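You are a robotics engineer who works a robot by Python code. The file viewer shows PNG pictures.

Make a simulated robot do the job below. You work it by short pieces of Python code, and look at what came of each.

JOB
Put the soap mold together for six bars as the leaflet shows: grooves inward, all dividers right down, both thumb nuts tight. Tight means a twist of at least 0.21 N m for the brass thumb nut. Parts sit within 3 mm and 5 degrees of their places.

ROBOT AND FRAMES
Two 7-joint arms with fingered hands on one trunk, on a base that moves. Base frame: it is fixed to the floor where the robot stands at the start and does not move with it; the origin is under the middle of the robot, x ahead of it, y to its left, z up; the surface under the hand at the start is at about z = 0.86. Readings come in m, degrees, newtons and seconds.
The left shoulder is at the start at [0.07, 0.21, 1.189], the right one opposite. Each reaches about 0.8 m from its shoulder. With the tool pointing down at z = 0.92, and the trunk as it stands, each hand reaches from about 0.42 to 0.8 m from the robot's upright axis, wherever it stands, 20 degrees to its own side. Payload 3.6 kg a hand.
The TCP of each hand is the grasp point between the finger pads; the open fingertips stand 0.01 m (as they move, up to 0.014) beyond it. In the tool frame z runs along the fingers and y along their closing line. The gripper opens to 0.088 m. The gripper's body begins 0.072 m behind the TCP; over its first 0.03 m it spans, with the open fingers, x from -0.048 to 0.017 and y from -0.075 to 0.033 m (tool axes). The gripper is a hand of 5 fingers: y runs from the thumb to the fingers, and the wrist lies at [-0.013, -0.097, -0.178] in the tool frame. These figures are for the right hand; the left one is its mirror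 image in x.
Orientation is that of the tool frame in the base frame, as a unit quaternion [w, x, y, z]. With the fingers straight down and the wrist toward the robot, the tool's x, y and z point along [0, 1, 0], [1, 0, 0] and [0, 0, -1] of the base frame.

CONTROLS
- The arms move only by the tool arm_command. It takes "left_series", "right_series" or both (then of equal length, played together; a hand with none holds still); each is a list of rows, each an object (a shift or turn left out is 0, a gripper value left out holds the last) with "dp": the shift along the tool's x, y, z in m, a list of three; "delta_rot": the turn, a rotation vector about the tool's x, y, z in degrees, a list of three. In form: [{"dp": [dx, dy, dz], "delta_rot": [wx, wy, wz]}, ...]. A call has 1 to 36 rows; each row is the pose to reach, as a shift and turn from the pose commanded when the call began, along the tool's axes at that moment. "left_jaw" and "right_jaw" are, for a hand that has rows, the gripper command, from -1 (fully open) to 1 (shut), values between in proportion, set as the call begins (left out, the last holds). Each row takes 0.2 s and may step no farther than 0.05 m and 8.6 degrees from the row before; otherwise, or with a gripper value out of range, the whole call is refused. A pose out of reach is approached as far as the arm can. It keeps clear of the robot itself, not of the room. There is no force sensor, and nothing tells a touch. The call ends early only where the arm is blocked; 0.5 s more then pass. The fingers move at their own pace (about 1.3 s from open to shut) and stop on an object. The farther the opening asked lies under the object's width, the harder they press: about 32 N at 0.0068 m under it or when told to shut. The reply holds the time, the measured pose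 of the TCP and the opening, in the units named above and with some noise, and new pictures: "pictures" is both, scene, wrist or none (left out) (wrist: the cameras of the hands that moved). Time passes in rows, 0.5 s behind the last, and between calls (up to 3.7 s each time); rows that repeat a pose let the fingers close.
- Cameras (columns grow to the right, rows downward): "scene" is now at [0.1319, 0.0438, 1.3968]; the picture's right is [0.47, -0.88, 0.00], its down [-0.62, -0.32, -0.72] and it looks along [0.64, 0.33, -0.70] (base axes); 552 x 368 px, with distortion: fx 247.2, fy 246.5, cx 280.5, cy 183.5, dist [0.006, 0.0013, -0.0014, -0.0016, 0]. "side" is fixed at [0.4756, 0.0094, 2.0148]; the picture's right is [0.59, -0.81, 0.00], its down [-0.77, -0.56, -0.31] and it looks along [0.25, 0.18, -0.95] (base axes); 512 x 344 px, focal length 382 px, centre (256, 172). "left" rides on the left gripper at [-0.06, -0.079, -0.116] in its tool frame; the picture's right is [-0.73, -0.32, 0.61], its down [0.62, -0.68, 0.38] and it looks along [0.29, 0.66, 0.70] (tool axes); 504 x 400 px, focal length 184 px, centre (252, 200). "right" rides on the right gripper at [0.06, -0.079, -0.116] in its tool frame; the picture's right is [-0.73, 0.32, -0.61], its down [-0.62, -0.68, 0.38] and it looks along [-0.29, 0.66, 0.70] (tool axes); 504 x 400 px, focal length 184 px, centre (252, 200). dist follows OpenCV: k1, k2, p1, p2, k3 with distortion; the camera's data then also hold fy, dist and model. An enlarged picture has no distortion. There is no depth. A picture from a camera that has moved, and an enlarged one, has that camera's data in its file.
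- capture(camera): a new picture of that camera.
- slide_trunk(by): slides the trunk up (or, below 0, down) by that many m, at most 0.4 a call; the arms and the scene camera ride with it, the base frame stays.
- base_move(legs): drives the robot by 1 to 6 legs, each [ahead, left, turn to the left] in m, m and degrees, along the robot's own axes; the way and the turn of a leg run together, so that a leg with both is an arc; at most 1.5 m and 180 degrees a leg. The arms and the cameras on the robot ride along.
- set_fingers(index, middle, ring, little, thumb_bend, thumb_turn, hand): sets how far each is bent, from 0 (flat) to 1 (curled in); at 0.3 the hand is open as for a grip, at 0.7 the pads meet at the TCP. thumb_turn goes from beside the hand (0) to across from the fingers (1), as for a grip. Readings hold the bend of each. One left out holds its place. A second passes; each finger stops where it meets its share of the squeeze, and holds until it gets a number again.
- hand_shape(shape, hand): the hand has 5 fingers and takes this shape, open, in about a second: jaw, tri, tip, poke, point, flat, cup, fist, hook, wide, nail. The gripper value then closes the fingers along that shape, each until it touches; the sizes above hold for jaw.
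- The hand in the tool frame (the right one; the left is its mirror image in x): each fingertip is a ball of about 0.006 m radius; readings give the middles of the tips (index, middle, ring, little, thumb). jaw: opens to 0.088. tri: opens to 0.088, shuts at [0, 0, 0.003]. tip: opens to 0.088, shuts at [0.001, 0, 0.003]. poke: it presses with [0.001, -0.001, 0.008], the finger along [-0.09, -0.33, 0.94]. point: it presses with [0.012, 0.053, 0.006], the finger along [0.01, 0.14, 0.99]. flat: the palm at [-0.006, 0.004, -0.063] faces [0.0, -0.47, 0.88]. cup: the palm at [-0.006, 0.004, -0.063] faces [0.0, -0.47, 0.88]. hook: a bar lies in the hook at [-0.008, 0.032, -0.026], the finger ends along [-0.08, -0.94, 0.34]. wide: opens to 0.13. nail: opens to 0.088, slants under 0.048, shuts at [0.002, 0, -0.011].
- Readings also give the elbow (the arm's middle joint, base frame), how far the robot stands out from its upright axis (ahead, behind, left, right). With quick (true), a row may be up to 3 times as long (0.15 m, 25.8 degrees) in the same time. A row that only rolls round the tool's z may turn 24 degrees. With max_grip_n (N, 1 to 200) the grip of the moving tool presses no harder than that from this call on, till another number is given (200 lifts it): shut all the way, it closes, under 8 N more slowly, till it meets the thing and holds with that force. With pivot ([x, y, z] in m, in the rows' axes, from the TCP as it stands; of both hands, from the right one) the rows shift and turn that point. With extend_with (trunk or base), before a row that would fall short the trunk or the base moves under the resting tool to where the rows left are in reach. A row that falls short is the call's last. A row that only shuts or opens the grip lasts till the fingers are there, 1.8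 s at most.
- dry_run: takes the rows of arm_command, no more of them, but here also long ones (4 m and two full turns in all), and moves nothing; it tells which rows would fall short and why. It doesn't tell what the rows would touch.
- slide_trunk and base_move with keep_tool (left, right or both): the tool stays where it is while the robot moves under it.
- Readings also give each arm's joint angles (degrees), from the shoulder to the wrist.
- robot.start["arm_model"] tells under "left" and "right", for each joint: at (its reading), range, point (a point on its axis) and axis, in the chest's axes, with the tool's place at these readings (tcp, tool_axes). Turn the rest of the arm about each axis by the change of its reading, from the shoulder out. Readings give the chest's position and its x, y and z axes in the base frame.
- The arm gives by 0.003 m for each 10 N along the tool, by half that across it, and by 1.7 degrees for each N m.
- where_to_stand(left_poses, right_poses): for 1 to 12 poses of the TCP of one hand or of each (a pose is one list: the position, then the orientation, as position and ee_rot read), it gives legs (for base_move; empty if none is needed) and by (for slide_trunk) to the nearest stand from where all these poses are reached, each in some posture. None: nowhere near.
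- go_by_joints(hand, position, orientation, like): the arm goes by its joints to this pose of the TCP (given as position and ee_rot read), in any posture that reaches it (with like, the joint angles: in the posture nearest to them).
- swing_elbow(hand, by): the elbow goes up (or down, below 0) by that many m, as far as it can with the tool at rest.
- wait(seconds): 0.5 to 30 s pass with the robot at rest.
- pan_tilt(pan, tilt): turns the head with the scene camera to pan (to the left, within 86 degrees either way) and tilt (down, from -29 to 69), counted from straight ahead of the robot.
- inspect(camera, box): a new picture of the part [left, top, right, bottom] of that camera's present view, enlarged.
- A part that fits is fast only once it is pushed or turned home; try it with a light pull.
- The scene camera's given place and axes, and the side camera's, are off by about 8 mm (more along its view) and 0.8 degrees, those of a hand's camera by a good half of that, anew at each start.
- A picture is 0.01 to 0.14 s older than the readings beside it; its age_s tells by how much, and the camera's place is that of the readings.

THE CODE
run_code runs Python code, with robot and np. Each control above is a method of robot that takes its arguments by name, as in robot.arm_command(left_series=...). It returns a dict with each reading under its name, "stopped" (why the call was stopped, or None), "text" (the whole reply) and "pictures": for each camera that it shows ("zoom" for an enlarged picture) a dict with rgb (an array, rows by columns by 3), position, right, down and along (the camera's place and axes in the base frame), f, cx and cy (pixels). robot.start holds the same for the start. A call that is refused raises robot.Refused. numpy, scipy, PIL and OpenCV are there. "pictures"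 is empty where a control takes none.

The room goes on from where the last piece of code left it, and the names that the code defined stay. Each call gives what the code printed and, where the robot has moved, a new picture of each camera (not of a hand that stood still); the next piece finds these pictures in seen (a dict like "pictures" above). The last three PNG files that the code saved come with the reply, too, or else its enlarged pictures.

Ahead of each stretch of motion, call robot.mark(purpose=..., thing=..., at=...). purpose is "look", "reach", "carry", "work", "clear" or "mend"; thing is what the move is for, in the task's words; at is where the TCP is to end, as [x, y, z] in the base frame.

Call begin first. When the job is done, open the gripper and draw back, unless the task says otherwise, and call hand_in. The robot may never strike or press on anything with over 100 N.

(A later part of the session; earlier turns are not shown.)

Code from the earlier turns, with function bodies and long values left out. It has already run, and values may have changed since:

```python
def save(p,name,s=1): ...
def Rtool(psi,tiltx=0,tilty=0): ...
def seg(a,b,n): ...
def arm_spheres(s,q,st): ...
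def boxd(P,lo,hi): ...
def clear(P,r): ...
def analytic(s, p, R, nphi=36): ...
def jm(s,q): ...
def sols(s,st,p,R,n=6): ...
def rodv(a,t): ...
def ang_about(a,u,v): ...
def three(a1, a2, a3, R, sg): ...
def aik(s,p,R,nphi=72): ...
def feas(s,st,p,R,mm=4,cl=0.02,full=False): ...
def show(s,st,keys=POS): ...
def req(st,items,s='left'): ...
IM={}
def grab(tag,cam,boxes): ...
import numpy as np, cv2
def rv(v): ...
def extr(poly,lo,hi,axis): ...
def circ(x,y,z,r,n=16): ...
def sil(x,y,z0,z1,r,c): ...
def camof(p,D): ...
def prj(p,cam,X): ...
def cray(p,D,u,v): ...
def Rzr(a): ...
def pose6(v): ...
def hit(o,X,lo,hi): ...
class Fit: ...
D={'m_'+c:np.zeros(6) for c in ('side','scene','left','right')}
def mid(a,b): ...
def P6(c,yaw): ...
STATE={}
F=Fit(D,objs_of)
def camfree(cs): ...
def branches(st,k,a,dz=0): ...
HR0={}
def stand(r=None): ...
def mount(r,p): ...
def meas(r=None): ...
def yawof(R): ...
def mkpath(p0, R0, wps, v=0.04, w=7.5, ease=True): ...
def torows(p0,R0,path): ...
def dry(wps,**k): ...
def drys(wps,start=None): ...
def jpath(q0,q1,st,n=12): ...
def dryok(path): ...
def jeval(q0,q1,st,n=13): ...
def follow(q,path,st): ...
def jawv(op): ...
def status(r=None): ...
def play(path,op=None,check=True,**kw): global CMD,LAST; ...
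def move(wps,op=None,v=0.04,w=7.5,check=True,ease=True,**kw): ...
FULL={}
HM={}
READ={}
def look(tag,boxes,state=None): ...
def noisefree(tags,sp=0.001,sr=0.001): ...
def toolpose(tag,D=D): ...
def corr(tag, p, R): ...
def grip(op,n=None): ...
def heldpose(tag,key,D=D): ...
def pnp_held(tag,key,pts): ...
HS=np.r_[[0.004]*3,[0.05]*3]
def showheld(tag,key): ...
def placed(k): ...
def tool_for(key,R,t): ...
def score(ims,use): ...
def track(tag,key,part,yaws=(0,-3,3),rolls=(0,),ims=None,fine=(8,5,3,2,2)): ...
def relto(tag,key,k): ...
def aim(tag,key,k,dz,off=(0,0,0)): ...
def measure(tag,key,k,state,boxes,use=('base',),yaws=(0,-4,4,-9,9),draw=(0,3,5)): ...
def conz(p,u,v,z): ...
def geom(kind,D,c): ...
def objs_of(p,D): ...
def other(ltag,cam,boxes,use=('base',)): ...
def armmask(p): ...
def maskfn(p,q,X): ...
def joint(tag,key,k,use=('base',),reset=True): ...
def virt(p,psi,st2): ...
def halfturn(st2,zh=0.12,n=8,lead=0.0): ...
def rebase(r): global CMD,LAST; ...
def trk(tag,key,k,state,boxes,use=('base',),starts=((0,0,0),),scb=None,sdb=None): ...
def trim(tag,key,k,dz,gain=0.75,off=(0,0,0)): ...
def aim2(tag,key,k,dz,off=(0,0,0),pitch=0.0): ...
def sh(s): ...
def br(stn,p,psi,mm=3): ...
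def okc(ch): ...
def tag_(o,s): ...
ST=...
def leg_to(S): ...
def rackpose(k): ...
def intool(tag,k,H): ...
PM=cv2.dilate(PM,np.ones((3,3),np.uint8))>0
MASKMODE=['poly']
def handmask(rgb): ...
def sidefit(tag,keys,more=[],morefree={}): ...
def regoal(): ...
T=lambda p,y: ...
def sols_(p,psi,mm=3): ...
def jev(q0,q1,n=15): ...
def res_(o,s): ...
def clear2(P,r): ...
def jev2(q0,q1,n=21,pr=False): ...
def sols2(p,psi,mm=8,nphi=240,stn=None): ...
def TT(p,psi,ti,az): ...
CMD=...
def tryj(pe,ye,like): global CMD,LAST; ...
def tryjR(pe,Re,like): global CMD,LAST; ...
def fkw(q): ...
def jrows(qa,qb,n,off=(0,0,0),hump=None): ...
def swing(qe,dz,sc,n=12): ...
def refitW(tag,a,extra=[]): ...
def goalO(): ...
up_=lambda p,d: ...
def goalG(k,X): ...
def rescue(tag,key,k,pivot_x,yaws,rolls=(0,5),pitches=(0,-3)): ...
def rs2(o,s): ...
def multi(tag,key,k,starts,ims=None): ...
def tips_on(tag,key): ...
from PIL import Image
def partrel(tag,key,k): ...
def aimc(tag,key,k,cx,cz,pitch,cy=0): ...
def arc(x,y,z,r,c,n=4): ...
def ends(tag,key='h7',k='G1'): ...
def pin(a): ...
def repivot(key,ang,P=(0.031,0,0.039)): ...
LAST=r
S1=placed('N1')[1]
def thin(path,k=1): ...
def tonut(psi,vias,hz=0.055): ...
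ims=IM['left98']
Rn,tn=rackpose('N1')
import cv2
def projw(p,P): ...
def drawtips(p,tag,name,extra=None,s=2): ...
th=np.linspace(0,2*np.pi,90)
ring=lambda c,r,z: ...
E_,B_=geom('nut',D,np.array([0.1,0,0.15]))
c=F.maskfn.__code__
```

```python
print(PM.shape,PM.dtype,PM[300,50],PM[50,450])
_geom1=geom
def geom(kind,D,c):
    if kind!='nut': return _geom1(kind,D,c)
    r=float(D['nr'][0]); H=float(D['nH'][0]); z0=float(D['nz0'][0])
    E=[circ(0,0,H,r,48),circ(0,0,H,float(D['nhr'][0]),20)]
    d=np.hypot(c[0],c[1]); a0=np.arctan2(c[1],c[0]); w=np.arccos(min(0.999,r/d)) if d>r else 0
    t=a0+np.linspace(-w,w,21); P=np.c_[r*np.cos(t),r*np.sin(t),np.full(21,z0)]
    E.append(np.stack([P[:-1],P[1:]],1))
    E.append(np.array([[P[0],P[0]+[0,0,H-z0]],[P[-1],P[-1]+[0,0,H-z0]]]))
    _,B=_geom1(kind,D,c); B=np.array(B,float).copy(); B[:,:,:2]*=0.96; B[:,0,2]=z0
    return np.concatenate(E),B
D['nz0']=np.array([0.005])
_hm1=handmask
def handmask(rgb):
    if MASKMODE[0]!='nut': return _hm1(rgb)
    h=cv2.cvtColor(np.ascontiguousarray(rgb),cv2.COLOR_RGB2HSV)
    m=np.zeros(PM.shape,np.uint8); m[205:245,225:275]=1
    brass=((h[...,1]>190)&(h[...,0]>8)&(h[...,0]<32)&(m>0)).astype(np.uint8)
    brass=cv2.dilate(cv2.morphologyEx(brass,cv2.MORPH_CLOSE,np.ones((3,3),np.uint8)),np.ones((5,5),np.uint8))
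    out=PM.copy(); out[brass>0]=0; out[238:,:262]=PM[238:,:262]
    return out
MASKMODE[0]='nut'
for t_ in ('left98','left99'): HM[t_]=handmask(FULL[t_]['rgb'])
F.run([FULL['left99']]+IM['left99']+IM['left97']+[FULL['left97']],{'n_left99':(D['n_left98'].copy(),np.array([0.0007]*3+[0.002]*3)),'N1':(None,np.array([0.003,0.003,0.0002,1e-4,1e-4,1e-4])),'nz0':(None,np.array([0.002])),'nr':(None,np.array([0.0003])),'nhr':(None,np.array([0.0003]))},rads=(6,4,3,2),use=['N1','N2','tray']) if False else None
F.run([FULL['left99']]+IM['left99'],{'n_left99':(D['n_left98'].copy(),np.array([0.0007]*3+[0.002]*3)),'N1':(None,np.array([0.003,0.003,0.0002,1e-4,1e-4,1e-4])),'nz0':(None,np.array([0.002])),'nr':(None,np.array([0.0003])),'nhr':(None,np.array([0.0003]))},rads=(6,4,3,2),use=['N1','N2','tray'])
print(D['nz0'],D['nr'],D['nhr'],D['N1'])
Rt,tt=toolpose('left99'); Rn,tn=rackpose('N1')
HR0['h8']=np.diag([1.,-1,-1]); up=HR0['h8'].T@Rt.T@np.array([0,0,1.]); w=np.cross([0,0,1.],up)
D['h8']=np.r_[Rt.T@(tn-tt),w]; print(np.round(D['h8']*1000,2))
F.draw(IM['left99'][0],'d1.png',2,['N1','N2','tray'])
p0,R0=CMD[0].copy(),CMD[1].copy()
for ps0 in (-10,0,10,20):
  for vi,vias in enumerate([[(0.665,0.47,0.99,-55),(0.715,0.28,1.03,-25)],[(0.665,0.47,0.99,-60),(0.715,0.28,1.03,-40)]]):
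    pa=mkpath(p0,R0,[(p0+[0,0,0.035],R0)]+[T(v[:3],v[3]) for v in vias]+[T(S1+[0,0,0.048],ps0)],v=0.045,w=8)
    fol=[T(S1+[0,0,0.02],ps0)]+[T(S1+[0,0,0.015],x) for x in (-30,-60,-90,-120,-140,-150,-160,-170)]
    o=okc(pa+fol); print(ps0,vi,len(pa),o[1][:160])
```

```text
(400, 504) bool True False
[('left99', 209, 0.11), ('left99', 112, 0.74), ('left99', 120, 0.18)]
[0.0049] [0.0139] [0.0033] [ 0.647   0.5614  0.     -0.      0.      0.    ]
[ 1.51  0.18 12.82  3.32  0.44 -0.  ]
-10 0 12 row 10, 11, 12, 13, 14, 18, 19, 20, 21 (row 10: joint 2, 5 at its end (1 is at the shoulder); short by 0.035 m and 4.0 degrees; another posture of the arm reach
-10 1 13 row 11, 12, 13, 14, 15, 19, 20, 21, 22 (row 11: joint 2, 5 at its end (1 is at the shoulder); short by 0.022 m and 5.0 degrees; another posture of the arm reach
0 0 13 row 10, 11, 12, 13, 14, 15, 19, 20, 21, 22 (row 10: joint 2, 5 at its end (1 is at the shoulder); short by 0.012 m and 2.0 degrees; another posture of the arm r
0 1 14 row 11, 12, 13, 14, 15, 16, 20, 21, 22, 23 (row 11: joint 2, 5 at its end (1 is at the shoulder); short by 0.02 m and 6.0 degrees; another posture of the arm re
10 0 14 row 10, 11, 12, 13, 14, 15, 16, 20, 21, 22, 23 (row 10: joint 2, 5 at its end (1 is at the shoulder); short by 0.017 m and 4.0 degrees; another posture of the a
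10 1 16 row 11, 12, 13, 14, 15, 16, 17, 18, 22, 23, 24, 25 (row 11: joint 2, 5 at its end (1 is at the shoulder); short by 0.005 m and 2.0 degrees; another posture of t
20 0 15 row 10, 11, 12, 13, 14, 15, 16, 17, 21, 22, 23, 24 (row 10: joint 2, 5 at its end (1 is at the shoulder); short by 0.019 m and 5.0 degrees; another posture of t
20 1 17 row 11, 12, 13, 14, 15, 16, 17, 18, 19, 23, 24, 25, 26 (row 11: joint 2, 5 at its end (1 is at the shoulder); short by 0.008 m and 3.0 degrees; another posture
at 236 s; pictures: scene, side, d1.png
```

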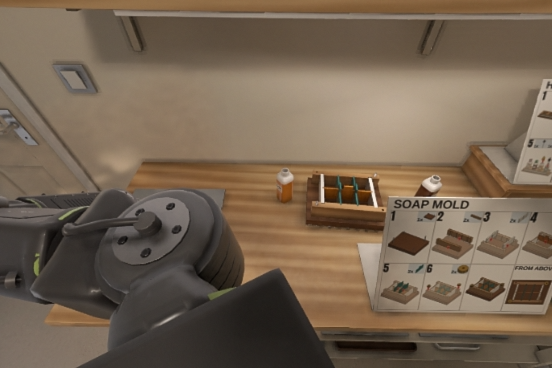

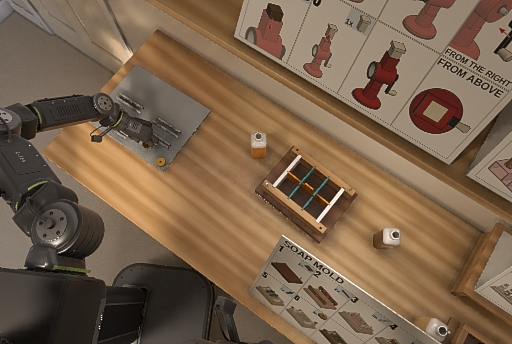

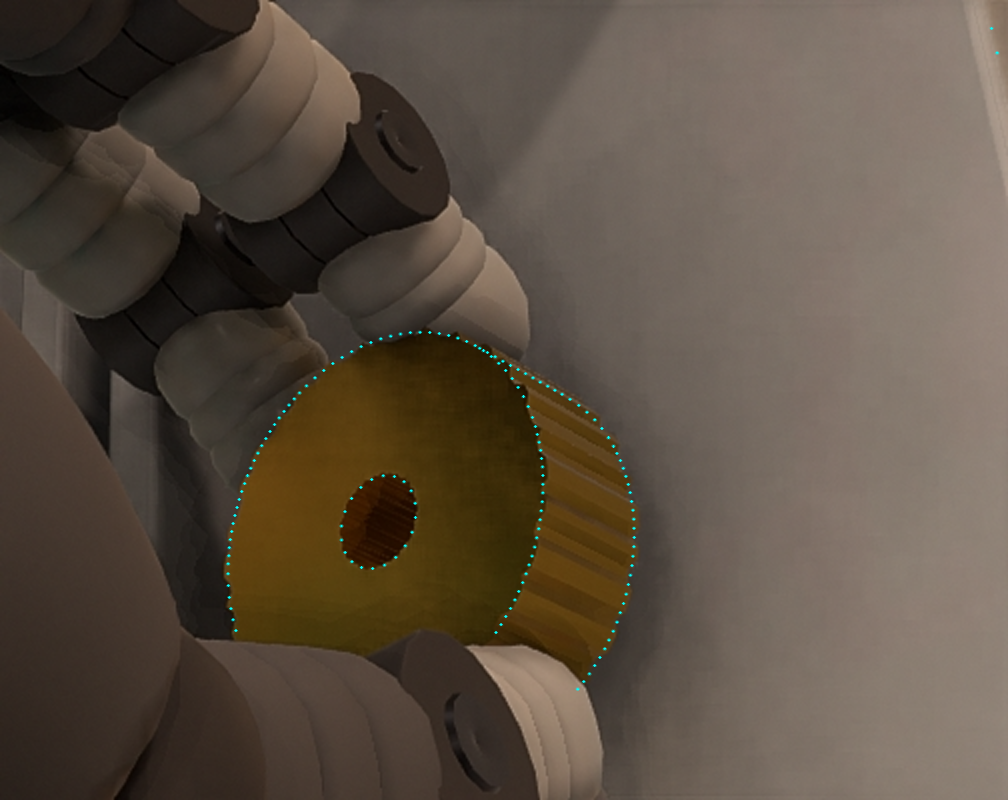

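```python
import itertools
def rows_short(o):
    return o[1].split('(')[0]
out=[]
for v1,v2 in itertools.product([(0.68,0.45,1.01,-65),(0.70,0.45,1.04,-80),(0.66,0.45,1.0,-40),(0.68,0.45,1.0,-95)],[(0.735,0.26,1.05,-62),(0.73,0.26,1.04,-85),(0.73,0.26,1.04,-105)]):
    for ps0 in (-60,-5):
        pa=mkpath(p0,R0,[(p0+[0,0,0.035],R0)]+[T(v[:3],v[3]) for v in (v1,v2)]+[T(S1+[0,0,0.048],ps0)],v=0.045,w=8)
        fol=[T(S1+[0,0,0.02],ps0)]+[T(S1+[0,0,0.015],x) for x in (-60,-120,-140,-150,-160,-100,-40,-20,-10,0,10)]
        if len(pa+fol)>36: print('long'); continue
        o=okc(pa+fol); print(v1,v2,ps0,len(pa),o[1][:110])
```

```text
(0.68, 0.45, 1.01, -65) (0.735, 0.26, 1.05, -62) -60 13 row 17, 18, 19, 20, 22, 23, 24, 25 (row 17: joint 1, 5 at its end (1 is at the shoulder); short by 0.002 m and
(0.68, 0.45, 1.01, -65) (0.735, 0.26, 1.05, -62) -5 17 row 14, 15, 16, 17, 18, 19, 21, 22, 23, 24 (row 14: joint 2, 5 at its end (1 is at the shoulder); short by 0.0
(0.68, 0.45, 1.01, -65) (0.73, 0.26, 1.04, -85) -60 13 every row is in reach
(0.68, 0.45, 1.01, -65) (0.73, 0.26, 1.04, -85) -5 20 row 17, 18, 19, 20, 21, 22, 24, 25, 26, 27 (row 17: joint 2, 5 at its end (1 is at the shoulder); short by 0.0
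(0.68, 0.45, 1.01, -65) (0.73, 0.26, 1.04, -105) -60 16 every row is in reach
(0.68, 0.45, 1.01, -65) (0.73, 0.26, 1.04, -105) -5 23 every row is in reach
(0.7, 0.45, 1.04, -80) (0.735, 0.26, 1.05, -62) -60 13 row 17, 18, 19, 20, 22, 23, 24, 25 (row 17: joint 1, 5 at its end (1 is at the shoulder); short by 0.002 m and
(0.7, 0.45, 1.04, -80) (0.735, 0.26, 1.05, -62) -5 18 row 15, 16, 17, 18, 19, 20, 22, 23, 24, 25 (row 15: joint 2, 5 at its end (1 is at the shoulder); short by 0.0
(0.7, 0.45, 1.04, -80) (0.73, 0.26, 1.04, -85) -60 14 every row is in reach
(0.7, 0.45, 1.04, -80) (0.73, 0.26, 1.04, -85) -5 21 every row is in reach
(0.7, 0.45, 1.04, -80) (0.73, 0.26, 1.04, -105) -60 16 every row is in reach
(0.7, 0.45, 1.04, -80) (0.73, 0.26, 1.04, -105) -5 23 every row is in reach
(0.66, 0.45, 1.0, -40) (0.735, 0.26, 1.05, -62) -60 13 row 17, 18, 19, 20, 22, 23, 24, 25 (row 17: joint 1, 5 at its end (1 is at the shoulder); short by 0.002 m and
(0.66, 0.45, 1.0, -40) (0.735, 0.26, 1.05, -62) -5 18 row 15, 16, 17, 18, 19, 20, 22, 23, 24, 25 (row 15: joint 2, 5 at its end (1 is at the shoulder); short by 0.0
(0.66, 0.45, 1.0, -40) (0.73, 0.26, 1.04, -85) -60 15 every row is in reach
(0.66, 0.45, 1.0, -40) (0.73, 0.26, 1.04, -85) -5 21 row 18, 19, 20, 21, 22, 23, 25, 26, 27, 28 (row 18: joint 2, 5 at its end (1 is at the shoulder); short by 0.0
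(0.66, 0.45, 1.0, -40) (0.73, 0.26, 1.04, -105) -60 20 every row is in reach
long
(0.68, 0.45, 1.0, -95) (0.735, 0.26, 1.05, -62) -60 13 row 17, 18, 19, 20, 22, 23, 24, 25 (row 17: joint 1, 5 at its end (1 is at the shoulder); short by 0.002 m and
(0.68, 0.45, 1.0, -95) (0.735, 0.26, 1.05, -62) -5 18 row 15, 16, 17, 18, 19, 20, 22, 23, 24, 25 (row 15: joint 2, 5 at its end (1 is at the shoulder); short by 0.0
(0.68, 0.45, 1.0, -95) (0.73, 0.26, 1.04, -85) -60 13 every row is in reach
(0.68, 0.45, 1.0, -95) (0.73, 0.26, 1.04, -85) -5 20 every row is in reach
(0.68, 0.45, 1.0, -95) (0.73, 0.26, 1.04, -105) -60 16 every row is in reach
(0.68, 0.45, 1.0, -95) (0.73, 0.26, 1.04, -105) -5 23 every row is in reach
at 236 s; pictures: scene, side
```

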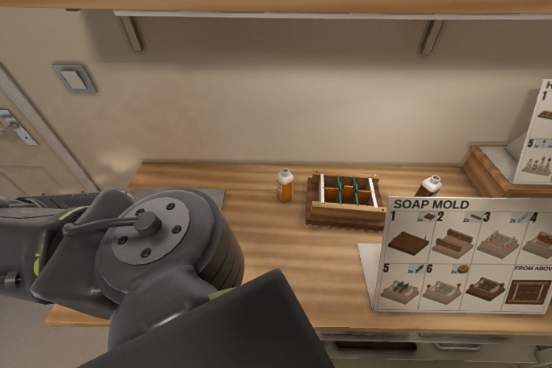

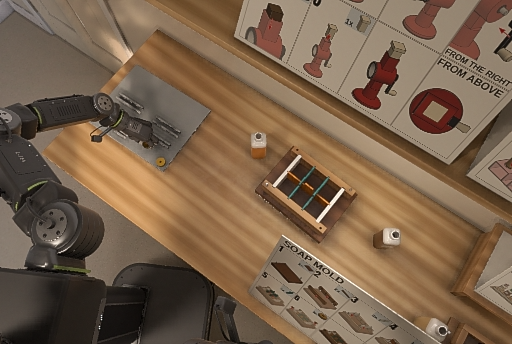

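```python
PS0=-60
hov=S1+np.array([0,0,0.039])-Rtool(PS0)@np.array([0.0015,0.0002,0])
pa=mkpath(p0,R0,[(p0+[0,0,0.035],R0),T((0.69,0.45,1.02),-80),T((0.73,0.26,1.04),-88),T(hov+[0,0.004,0.015],PS0-5),T(hov,PS0)],v=0.04,w=7)
fol=[T(S1+[0,0,0.02],PS0)]+[T(S1+[0,0,0.015],x) for x in (-60,-120,-140,-150,-160,-100,-40,-20,-10,0,10)]
o=okc(pa+fol); print(len(pa),o)
if o[0]:
    robot.mark(purpose='carry',thing='first brass thumb nut',at=[float(x) for x in hov])
    play(pa+[pa[-1]])
    ST['N1']='h8'
    print(LAST['left_fingertips'])
```

```text
15 (True, 'every row is in reach')
t 240.0 stopped: None | tcp [0.7439 0.1637 0.98  ] yaw -59.73 | err mm [-0.7  0.1 -0.4] deg [-0.03  0.11  0.27] | open 0.0182 | q [36.3, 93.1, -70.8, 110.8, 47.5, -25.3, 46.9] chest [0.1525, 0.3025, 1.3261]
[[-0.0067, 0.0142, 0.003], [0.007, 0.0145, 0.003], [0.0205, -0.0041, -0.056], [0.0318, -0.0047, -0.0584], [-0.0006, -0.0171, 0.0024]]
at 240 s; pictures: scene, left, side
```

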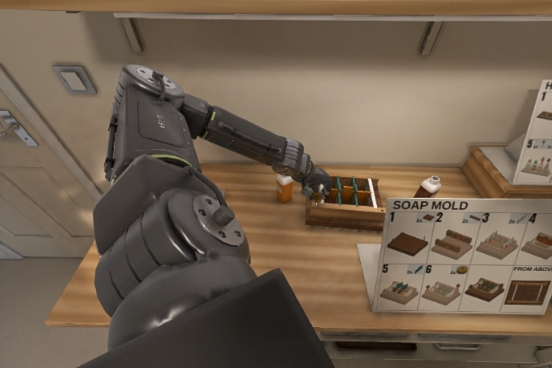

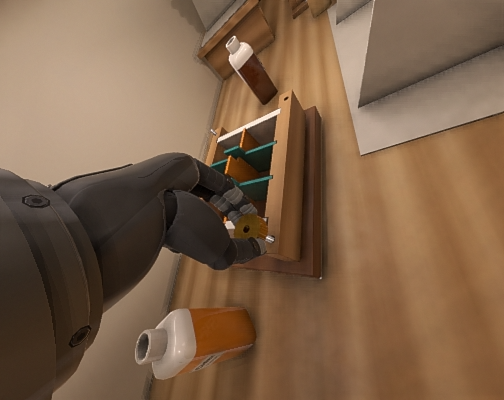

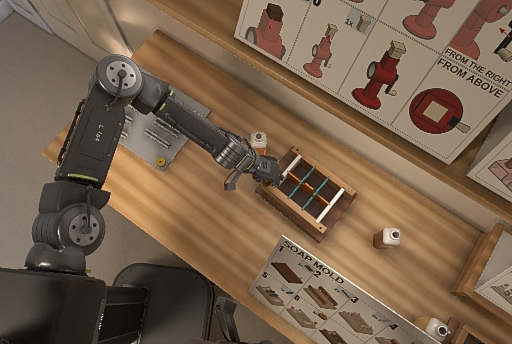

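```python
MU=('base','R1','R2','W1','W2','O','G1','G2')
NB1=[[215,190,299,257],[230,190,340,290],[200,80,330,200]]
SCN1=[[285,160,377,221]]; SDN1=[[245,140,330,197],[270,185,355,242]]
HS_old=HS.copy()
a,e,b,z=trk('left100','h8','N1',ST,NB1,use=MU,starts=((0,0,0),),scb=SCN1,sdb=SDN1)
F.draw(IM['left100'][0],'d1.png',2,list(MU)+['HN1'])
zs=robot.inspect(camera='scene',box=[297,178,343,209])['pictures']['zoom']; save(zs,'d2.png',2)
F.draw(IM['scene_left100'][0],'d3.png',2,list(MU)+['HN1'])
```

```text
h8 in tool mm [ 1.48 -1.09 12.02] deg [ 1.46 -0.79  0.16] | world [0.7447 0.1647 0.9679] yaw 30.62 up [ 0.0065 -0.0256  0.9997]
[('scene_left100', 988, 0.24)]
[('left100', 338, 0.61), ('left100', 441, 0.39), ('left100', 788, 0.27), ('scene_left100', 1057, 0.25), ('side_left100', 862, 0.18), ('side_left100', 966, 0.19)]
view [0.7718 0.8863 0.2998] [ 0.0466 -0.1049  0.1665] sd [0.1517 0.1961 0.1242]
part vs place mm [ 0.81  1.05 25.33] deg [  1.06  -0.58 -55.86] | ends [array([ 0.81,  1.05, 25.33]), array([ 0.81,  1.05, 25.33])]
at 240 s; pictures: d1.png, d2.png, d3.png
```

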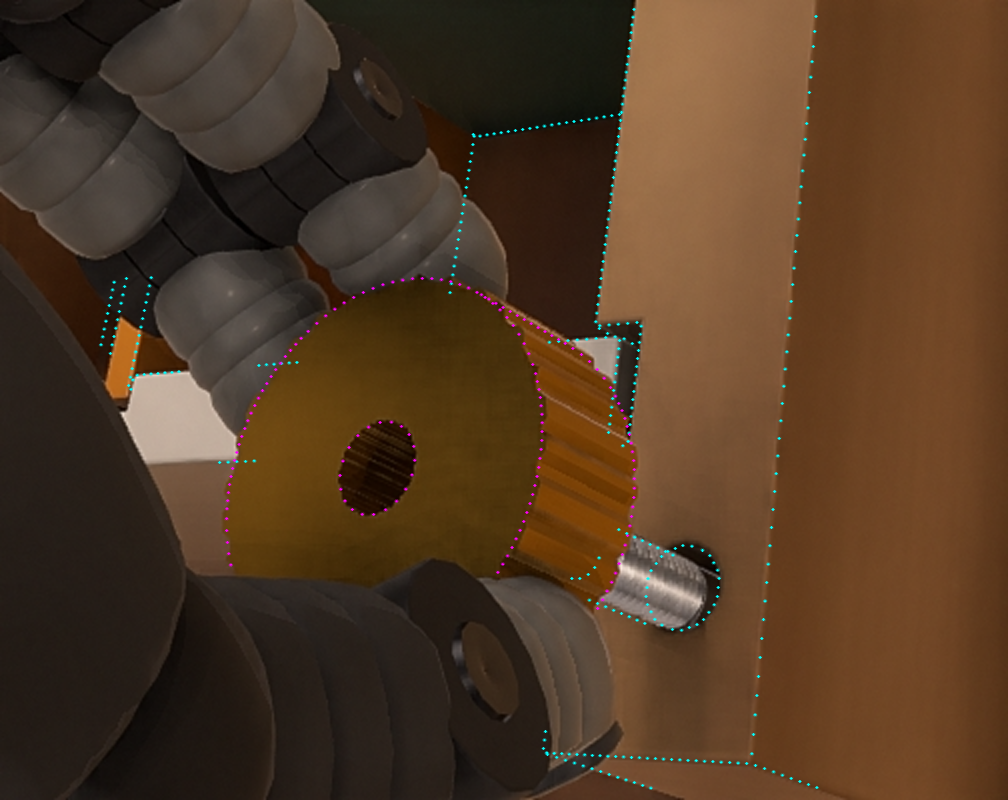

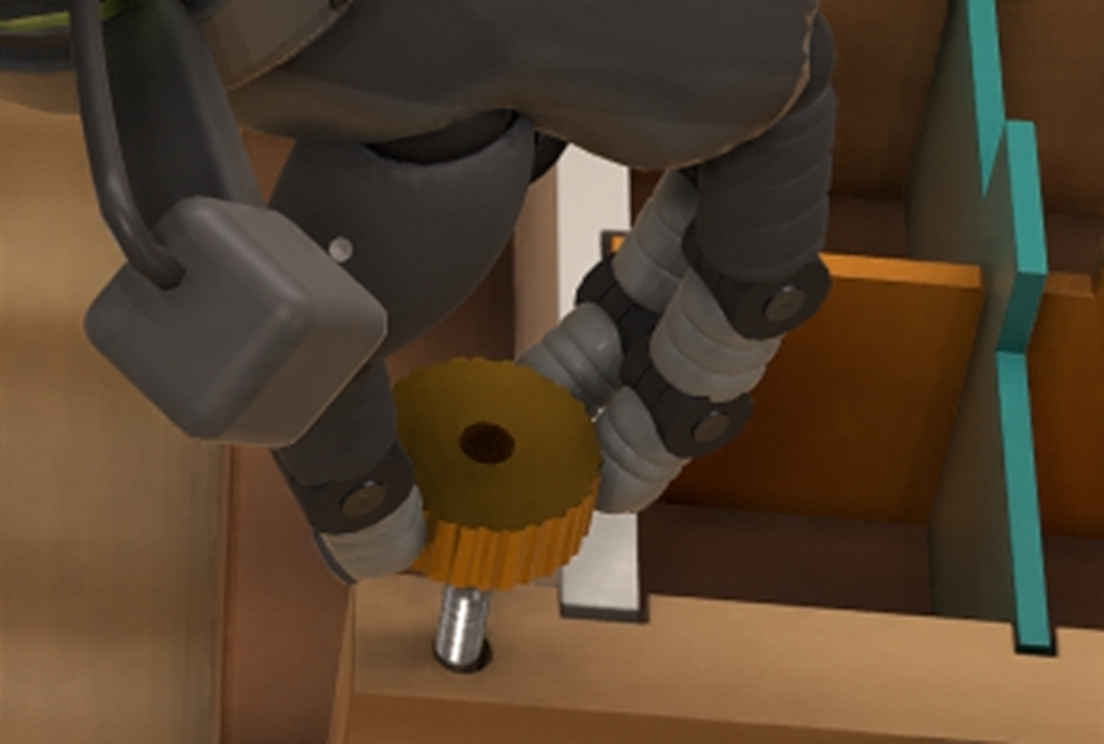

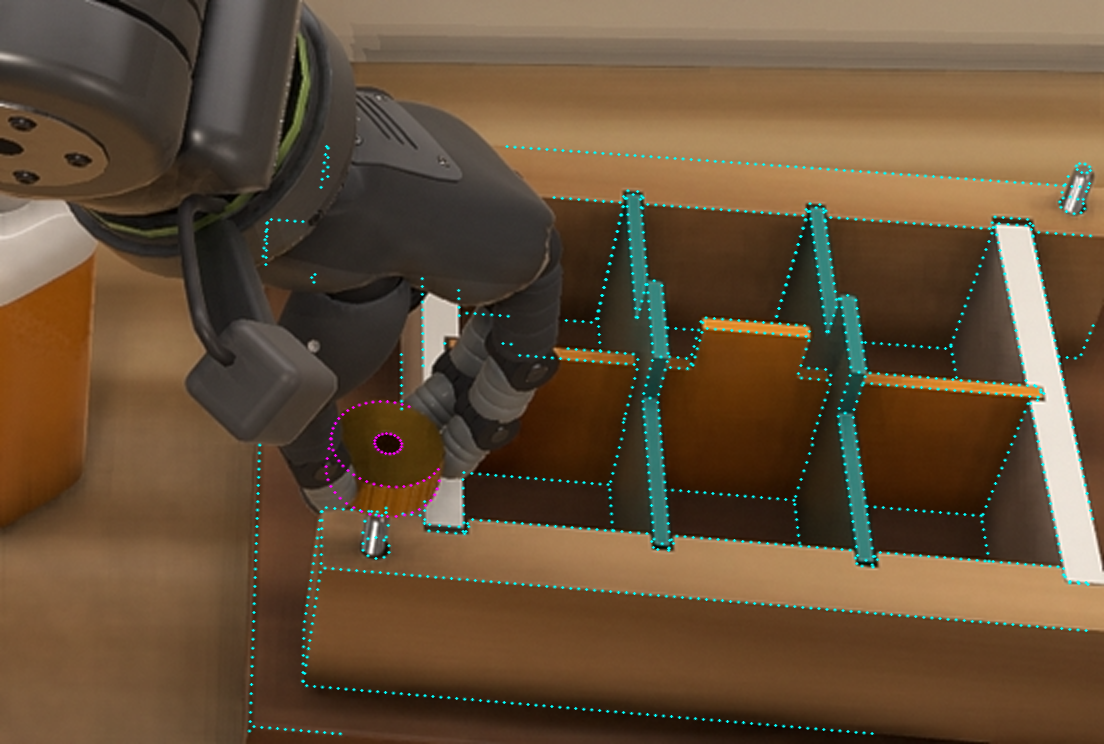

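```python
def aimn(tag,key,k,dz,psi,off=(0,0),level=True):
    R=Rtool(psi)
    if level:
        up=HR0[key]@rv(D[key][3:])@np.array([0,0,1.])   # nut axis in tool
        u=R@up; R=rv(np.cross(u,[0,0,1.]))@R
    S=placed(k)[1]+np.array([off[0],off[1],dz])
    return corr(tag,S-R@D[key][:3],R)
A_=aimn('left100','h8','N1',0.020,PS0); B_=aimn('left100','h8','N1',0.0168,PS0)
print(np.round(CMD[0],4),np.round(B_[0],4),np.round(B_[1][:,2],3))
robot.mark(purpose='carry',thing='first brass thumb nut',at=[float(x) for x in B_[0]])
play([A_,B_,B_])
a,e,b,z=trk('left101','h8','N1',ST,NB1,use=MU,starts=((0,0,0),),scb=SCN1,sdb=SDN1)
F.draw(IM['left101'][0],'d1.png',2,list(MU)+['HN1'])
```

```text
[0.7446 0.1636 0.9804] [0.7454 0.1629 0.9719] [ 0.01  -0.018 -1.   ]
t 241.3 stopped: None | tcp [0.7454 0.1618 0.9727] yaw -60.09 | err mm [-0.  -1.1  0.8] deg [0.02 0.31 0.27] | open 0.0182 | q [35.7, 92.3, -71.7, 109.7, 44.0, -23.2, 49.3] chest [0.1527, 0.3025, 1.3261]
h8 in tool mm [ 2.43 -0.69 12.46] deg [ 1.26 -1.06  0.17] | world [0.7472 0.1644 0.9595] yaw 30.11 up [-0.009  -0.0103  0.9999]
[('scene_left101', 974, 0.25)]
[('left101', 295, 0.68), ('left101', 414, 0.42), ('left101', 785, 0.3), ('scene_left101', 1050, 0.25), ('side_left101', 858, 0.19), ('side_left101', 967, 0.19)]
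view [ 0.8043 -0.1345  1.0619] [ 0.0463 -0.1243  0.0941] sd [0.1533 0.1901 0.1196]
part vs place mm [-0.33 -1.5  17.17] deg [ -0.31  -0.95 -56.29] | ends [array([-0.33, -1.5 , 17.17]), array([-0.33, -1.5 , 17.17])]
at 241 s; pictures: scene, left, side, d1.png
```

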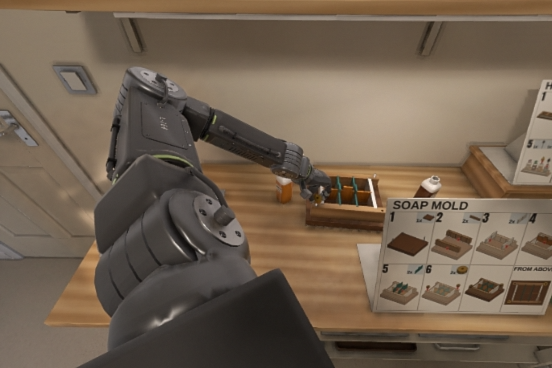

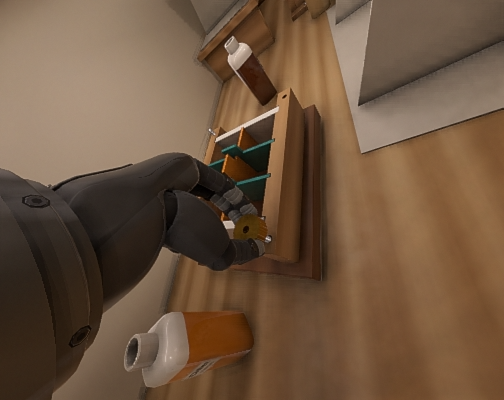

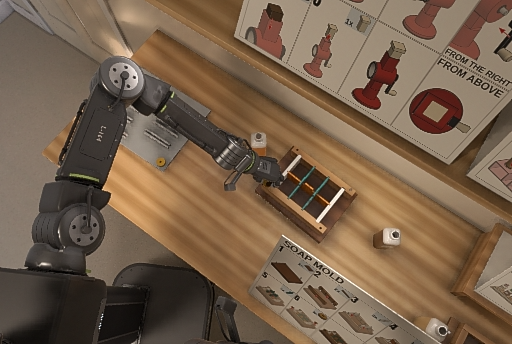

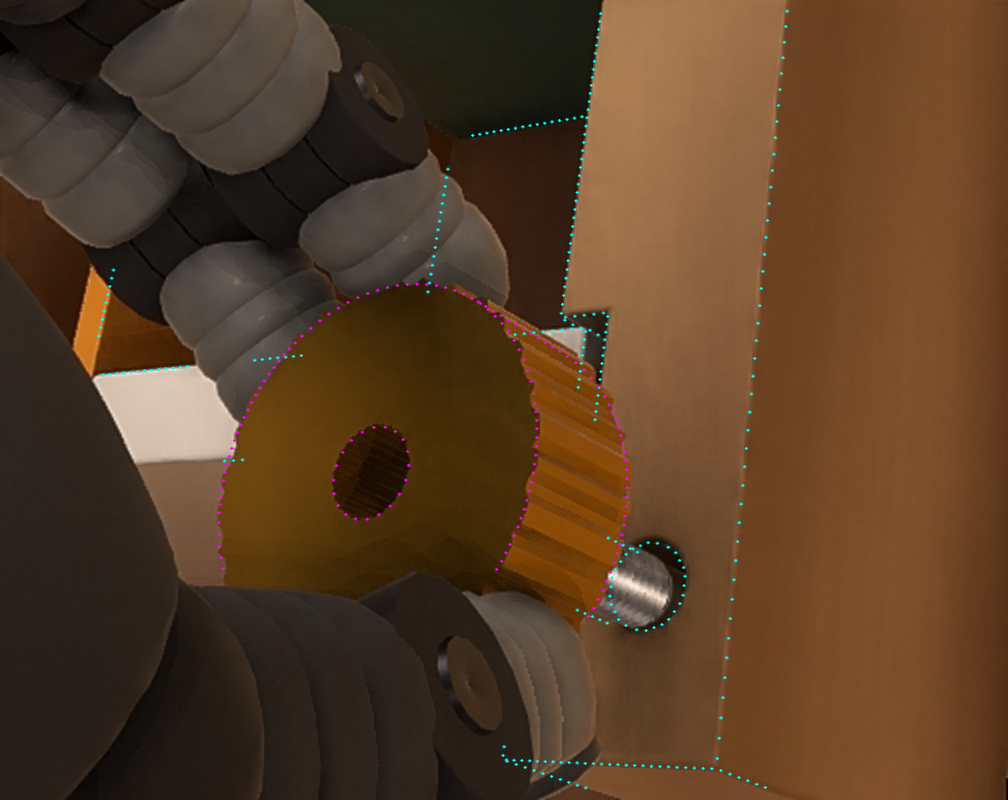

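```python
A_=aimn('left101','h8','N1',0.0160,PS0,off=(0.0003,0)); B_=aimn('left101','h8','N1',0.0135,PS0,off=(0.0003,0)); C_=aimn('left101','h8','N1',0.0115,PS0,off=(0.0003,0))
print(np.round(CMD[0],4),np.round(A_[0],4),np.round(B_[1][:,2],3))
play([A_,B_,C_,C_])
print(LAST['left_fingertips'])
a,e,b,z=trk('left102','h8','N1',ST,NB1,use=MU,starts=((0,0,0),),scb=SCN1,sdb=SDN1)
F.draw(IM['left102'][0],'d1.png',2,list(MU)+['HN1'])
zs=robot.inspect(camera='scene',box=[297,178,343,209])['pictures']['zoom']; save(zs,'d2.png',2)
```

```text
[0.7454 0.1629 0.9719] [0.7444 0.1635 0.9708] [-0.003 -0.028 -1.   ]
t 242.2 stopped: None | tcp [0.7442 0.1638 0.9666] yaw -60.19 | err mm [-0.2  0.3  0.3] deg [-0.02  0.24  0.04] | open 0.0182 | q [35.3, 92.0, -72.2, 109.0, 43.4, -21.7, 50.0] chest [0.1527, 0.3024, 1.3261]
[[-0.0067, 0.0142, 0.003], [0.0072, 0.0149, 0.0027], [0.0205, -0.0041, -0.056], [0.0318, -0.0047, -0.0584], [0.0006, -0.0176, 0.0029]]
h8 in tool mm [ 2.11 -0.87 12.33] deg [ 1.52 -1.12 -0.06] | world [0.7474 0.1649 0.954 ] yaw 29.86 up [ 0.0026 -0.0066  1.    ]
[('scene_left102', 986, 0.24)]
[('left102', 288, 0.62), ('left102', 377, 0.42), ('left102', 791, 0.32), ('scene_left102', 1057, 0.26), ('side_left102', 858, 0.17), ('side_left102', 965, 0.18)]
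view [ 1.7182 -0.1239 -0.4922] [ 0.0471 -0.1425  0.0819] sd [0.1526 0.2018 0.1266]
part vs place mm [ 0.61  0.11 12.3 ] deg [  0.37   0.01 -56.83] | ends [array([ 0.61,  0.11, 12.3 ]), array([ 0.61,  0.11, 12.3 ])]
at 242 s; pictures: scene, left, side, d1.png, d2.png
```

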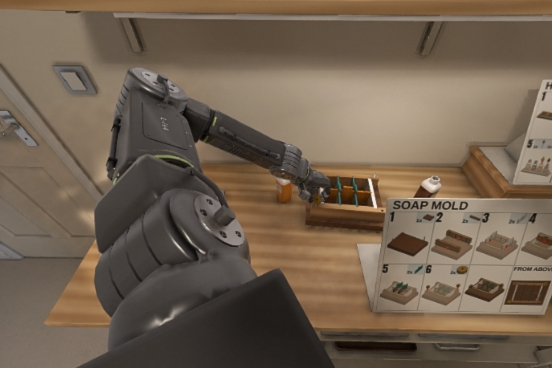

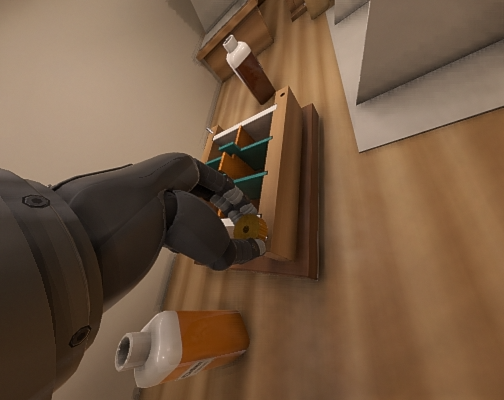

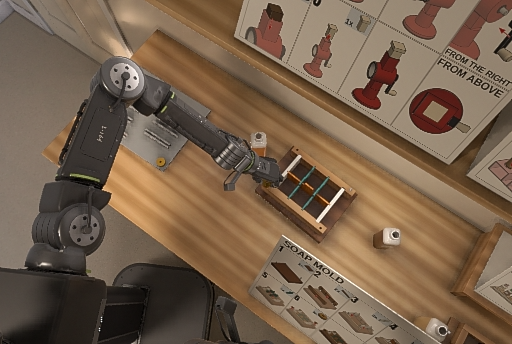

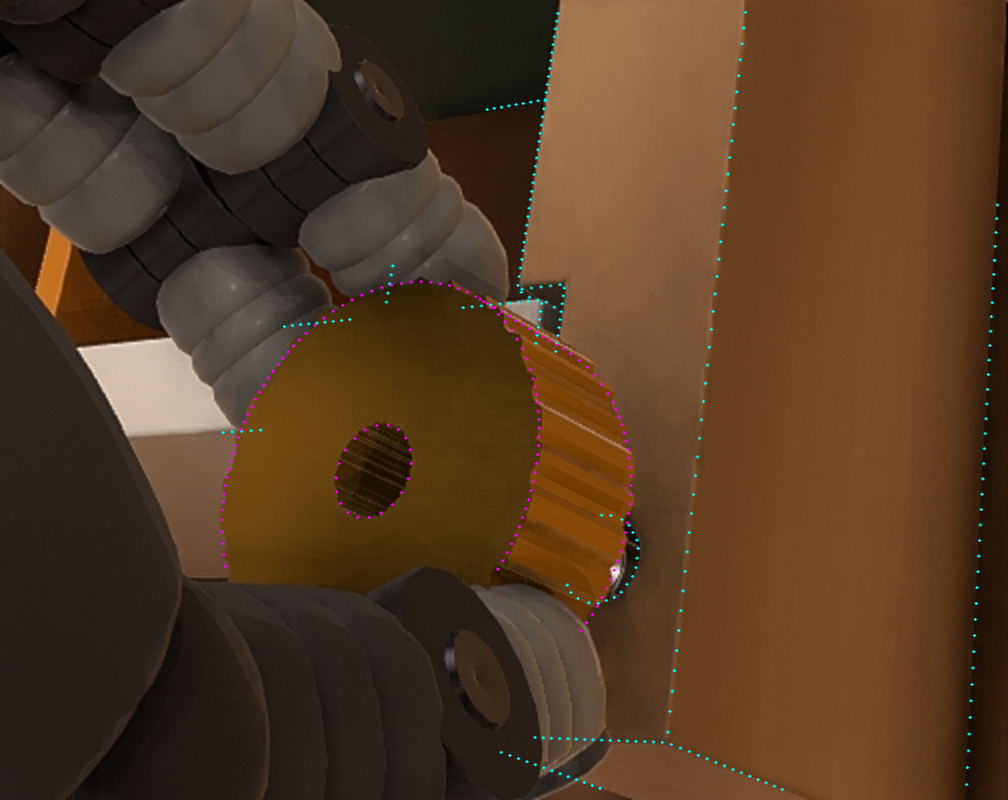

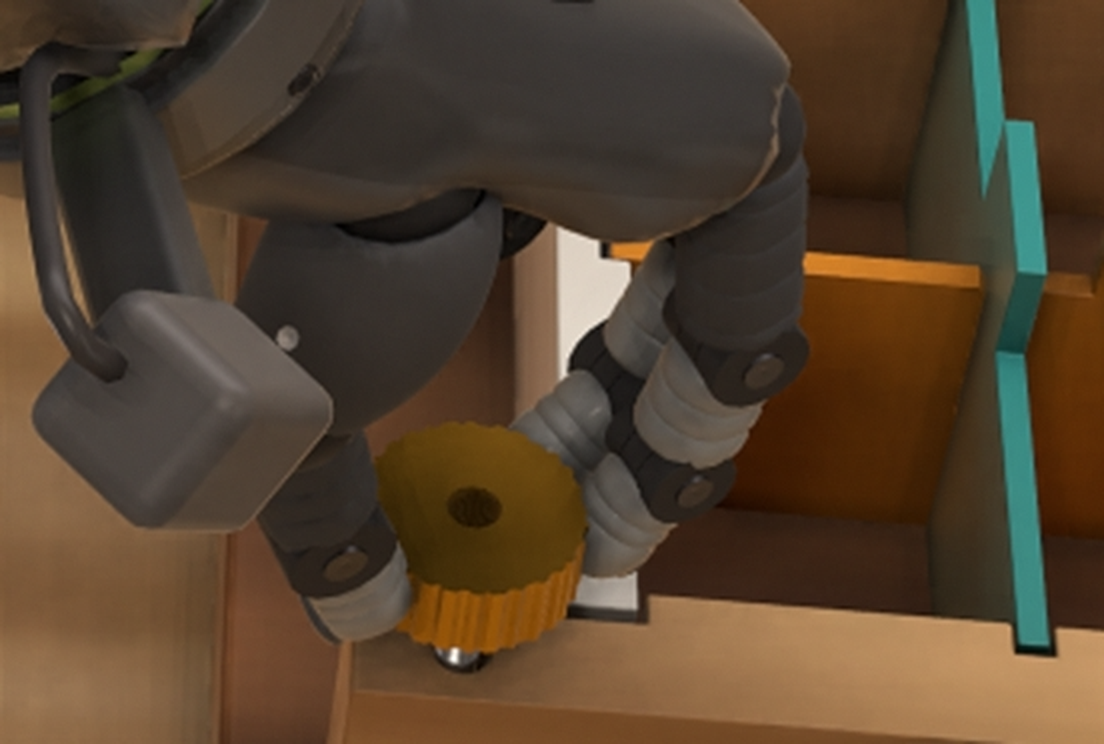

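```python
A_=aimn('left102','h8','N1',0.0105,PS0); B_=aimn('left102','h8','N1',0.0085,PS0)
play([A_,B_,B_])
print(LAST['left_fingertips'])
a,e,b,z=trk('left103','h8','N1',ST,NB1,use=MU,starts=((0,0,0),),scb=SCN1,sdb=SDN1)
F.draw(IM['left103'][0],'d1.png',2,list(MU)+['HN1'])
zs=robot.inspect(camera='scene',box=[297,178,343,209])['pictures']['zoom']; save(zs,'d2.png',2)
```

```text
t 243.1 stopped: None | tcp [0.7437 0.1615 0.9627] yaw -59.72 | err mm [-0.7 -1.4  0.2] deg [-0.09  0.13  0.41] | open 0.0182 | q [35.0, 91.5, -72.7, 108.9, 39.7, -21.6, 53.6] chest [0.1528, 0.3025, 1.3261]
[[-0.0067, 0.0142, 0.003], [0.0072, 0.0149, 0.0027], [0.0205, -0.0041, -0.056], [0.0318, -0.0047, -0.0584], [0.0006, -0.0176, 0.0029]]
h8 in tool mm [ 2.23 -1.11 11.97] deg [ 1.78 -2.22 -0.54] | world [0.7468 0.1644 0.9507] yaw 29.79 up [-0.019  -0.0138  0.9997]
[('scene_left103', 968, 0.23)]
[('left103', 278, 0.58), ('left103', 355, 0.46), ('left103', 796, 0.31), ('scene_left103', 1042, 0.24), ('side_left103', 851, 0.19), ('side_left103', 963, 0.19)]
view [ 2.3141 -0.1222 -0.0713] [ 0.0145 -0.0725  0.0458] sd [0.153  0.2027 0.1265]
part vs place mm [-0.35  0.68  7.85] deg [ -0.56  -0.98 -56.89] | ends [array([-0.35,  0.68,  7.85]), array([-0.35,  0.68,  7.85])]
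at 243 s; pictures: scene, left, side, d1.png, d2.png
```

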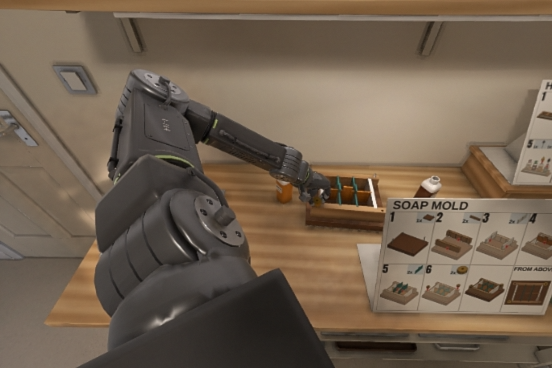

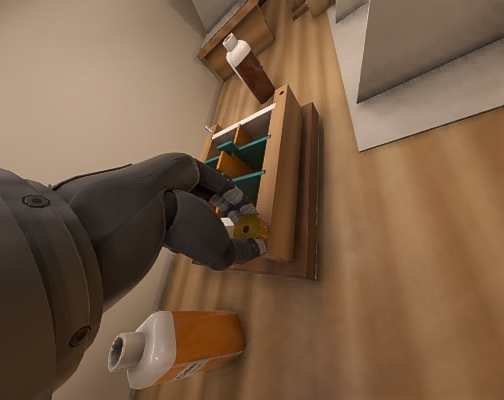

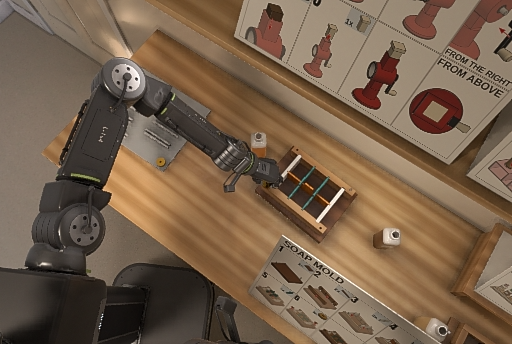

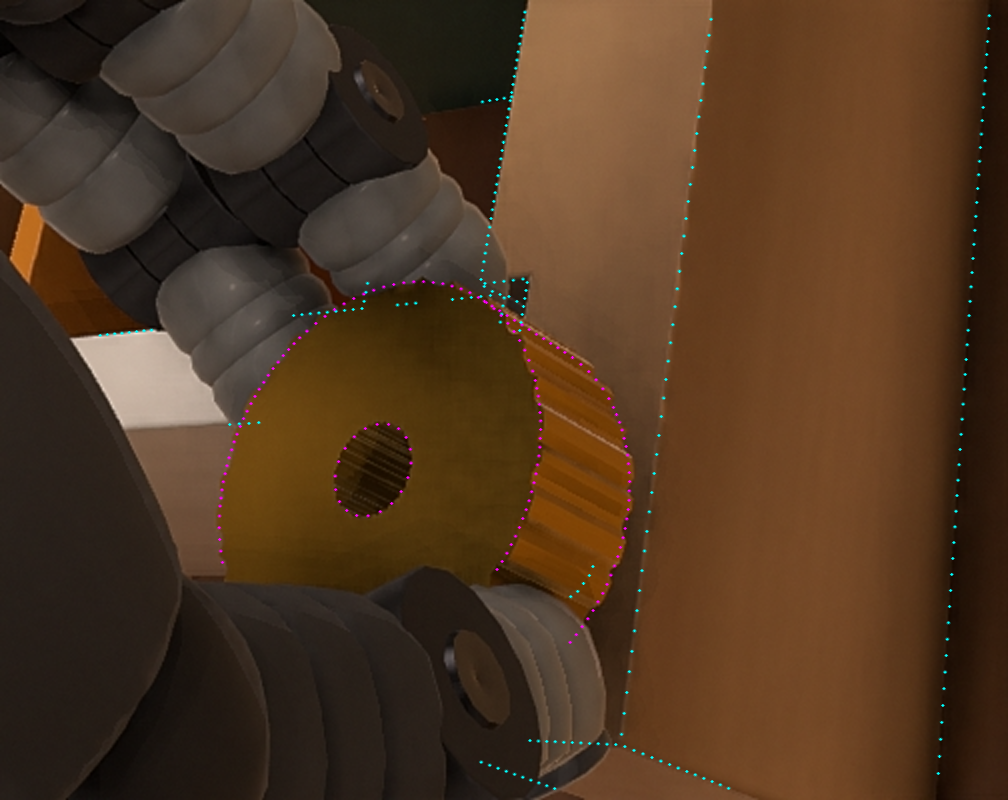

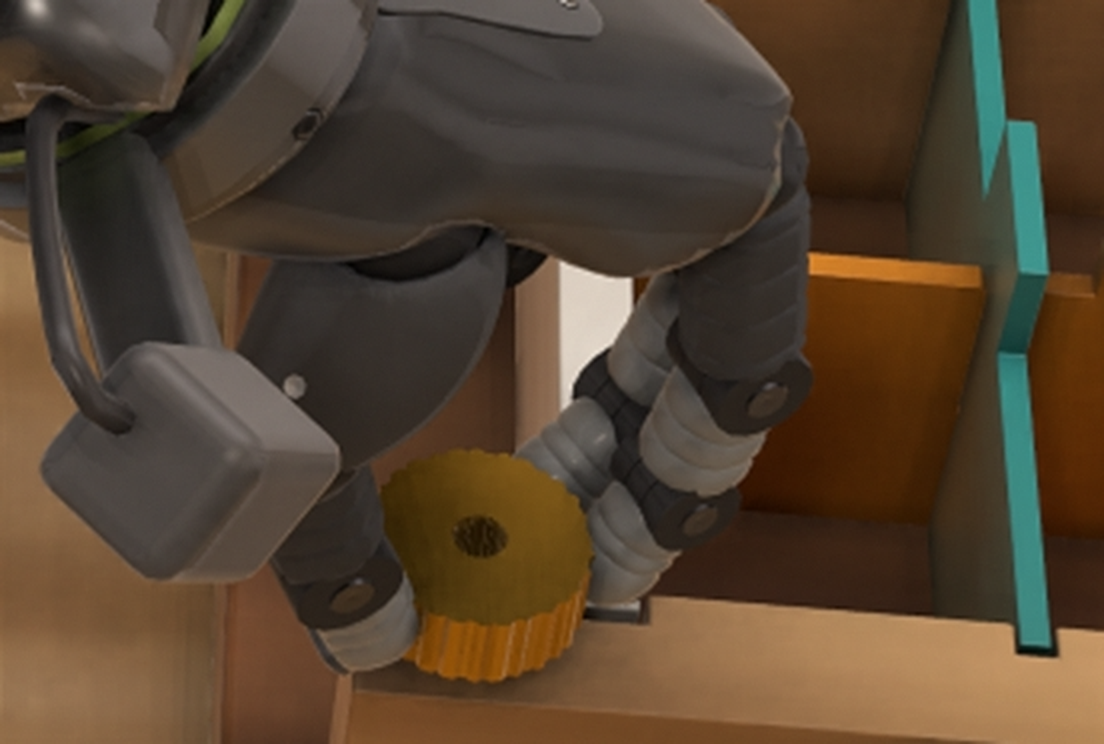

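```python
Rk=CMD[1].copy(); pk=CMD[0].copy()+np.array([0.0004,0.0003,0])
play([(pk-[0,0,0.002],Rk),(pk-[0,0,0.004],Rk),(pk-[0,0,0.004],Rk)])
print(LAST['left_fingertips'])
a,e,b,z=trk('left104','h8','N1',ST,NB1,use=MU,starts=((0,0,0),),scb=SCN1,sdb=SDN1)
F.draw(IM['left104'][0],'d1.png',2,list(MU)+['HN1'])
zs=robot.inspect(camera='scene',box=[297,181,343,212])['pictures']['zoom']; save(zs,'d2.png',2)
```

```text
t 243.8 stopped: None | tcp [0.745  0.163  0.9584] yaw -59.72 | err mm [ 0.2 -0.2 -0.1] deg [-0.11  0.24  0.41] | open 0.0182 | q [34.8, 91.1, -72.9, 108.3, 39.4, -21.1, 53.8] chest [0.1524, 0.3025, 1.3261]
[[-0.0067, 0.0142, 0.003], [0.0072, 0.0149, 0.0027], [0.0205, -0.0041, -0.056], [0.0318, -0.0047, -0.0584], [0.0006, -0.0176, 0.0029]]
h8 in tool mm [ 2.07 -0.96 11.99] deg [ 2.14 -1.67 -0.86] | world [0.7459 0.1643 0.9464] yaw 29.45 up [-0.0064 -0.0141  0.9999]
[('scene_left104', 981, 0.22)]
[('left104', 266, 0.58), ('left104', 341, 0.46), ('left104', 816, 0.31), ('scene_left104', 1053, 0.23), ('side_left104', 850, 0.19), ('side_left104', 962, 0.19)]
view [ 0.4298 -0.202  -0.0874] [ 0.0232 -0.0811  0.0356] sd [0.1476 0.2006 0.1261]
part vs place mm [-0.18  0.25  4.98] deg [  0.01  -0.43 -57.11] | ends [array([-0.18,  0.25,  4.98]), array([-0.18,  0.25,  4.98])]
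at 244 s; pictures: scene, left, side, d1.png, d2.png
```

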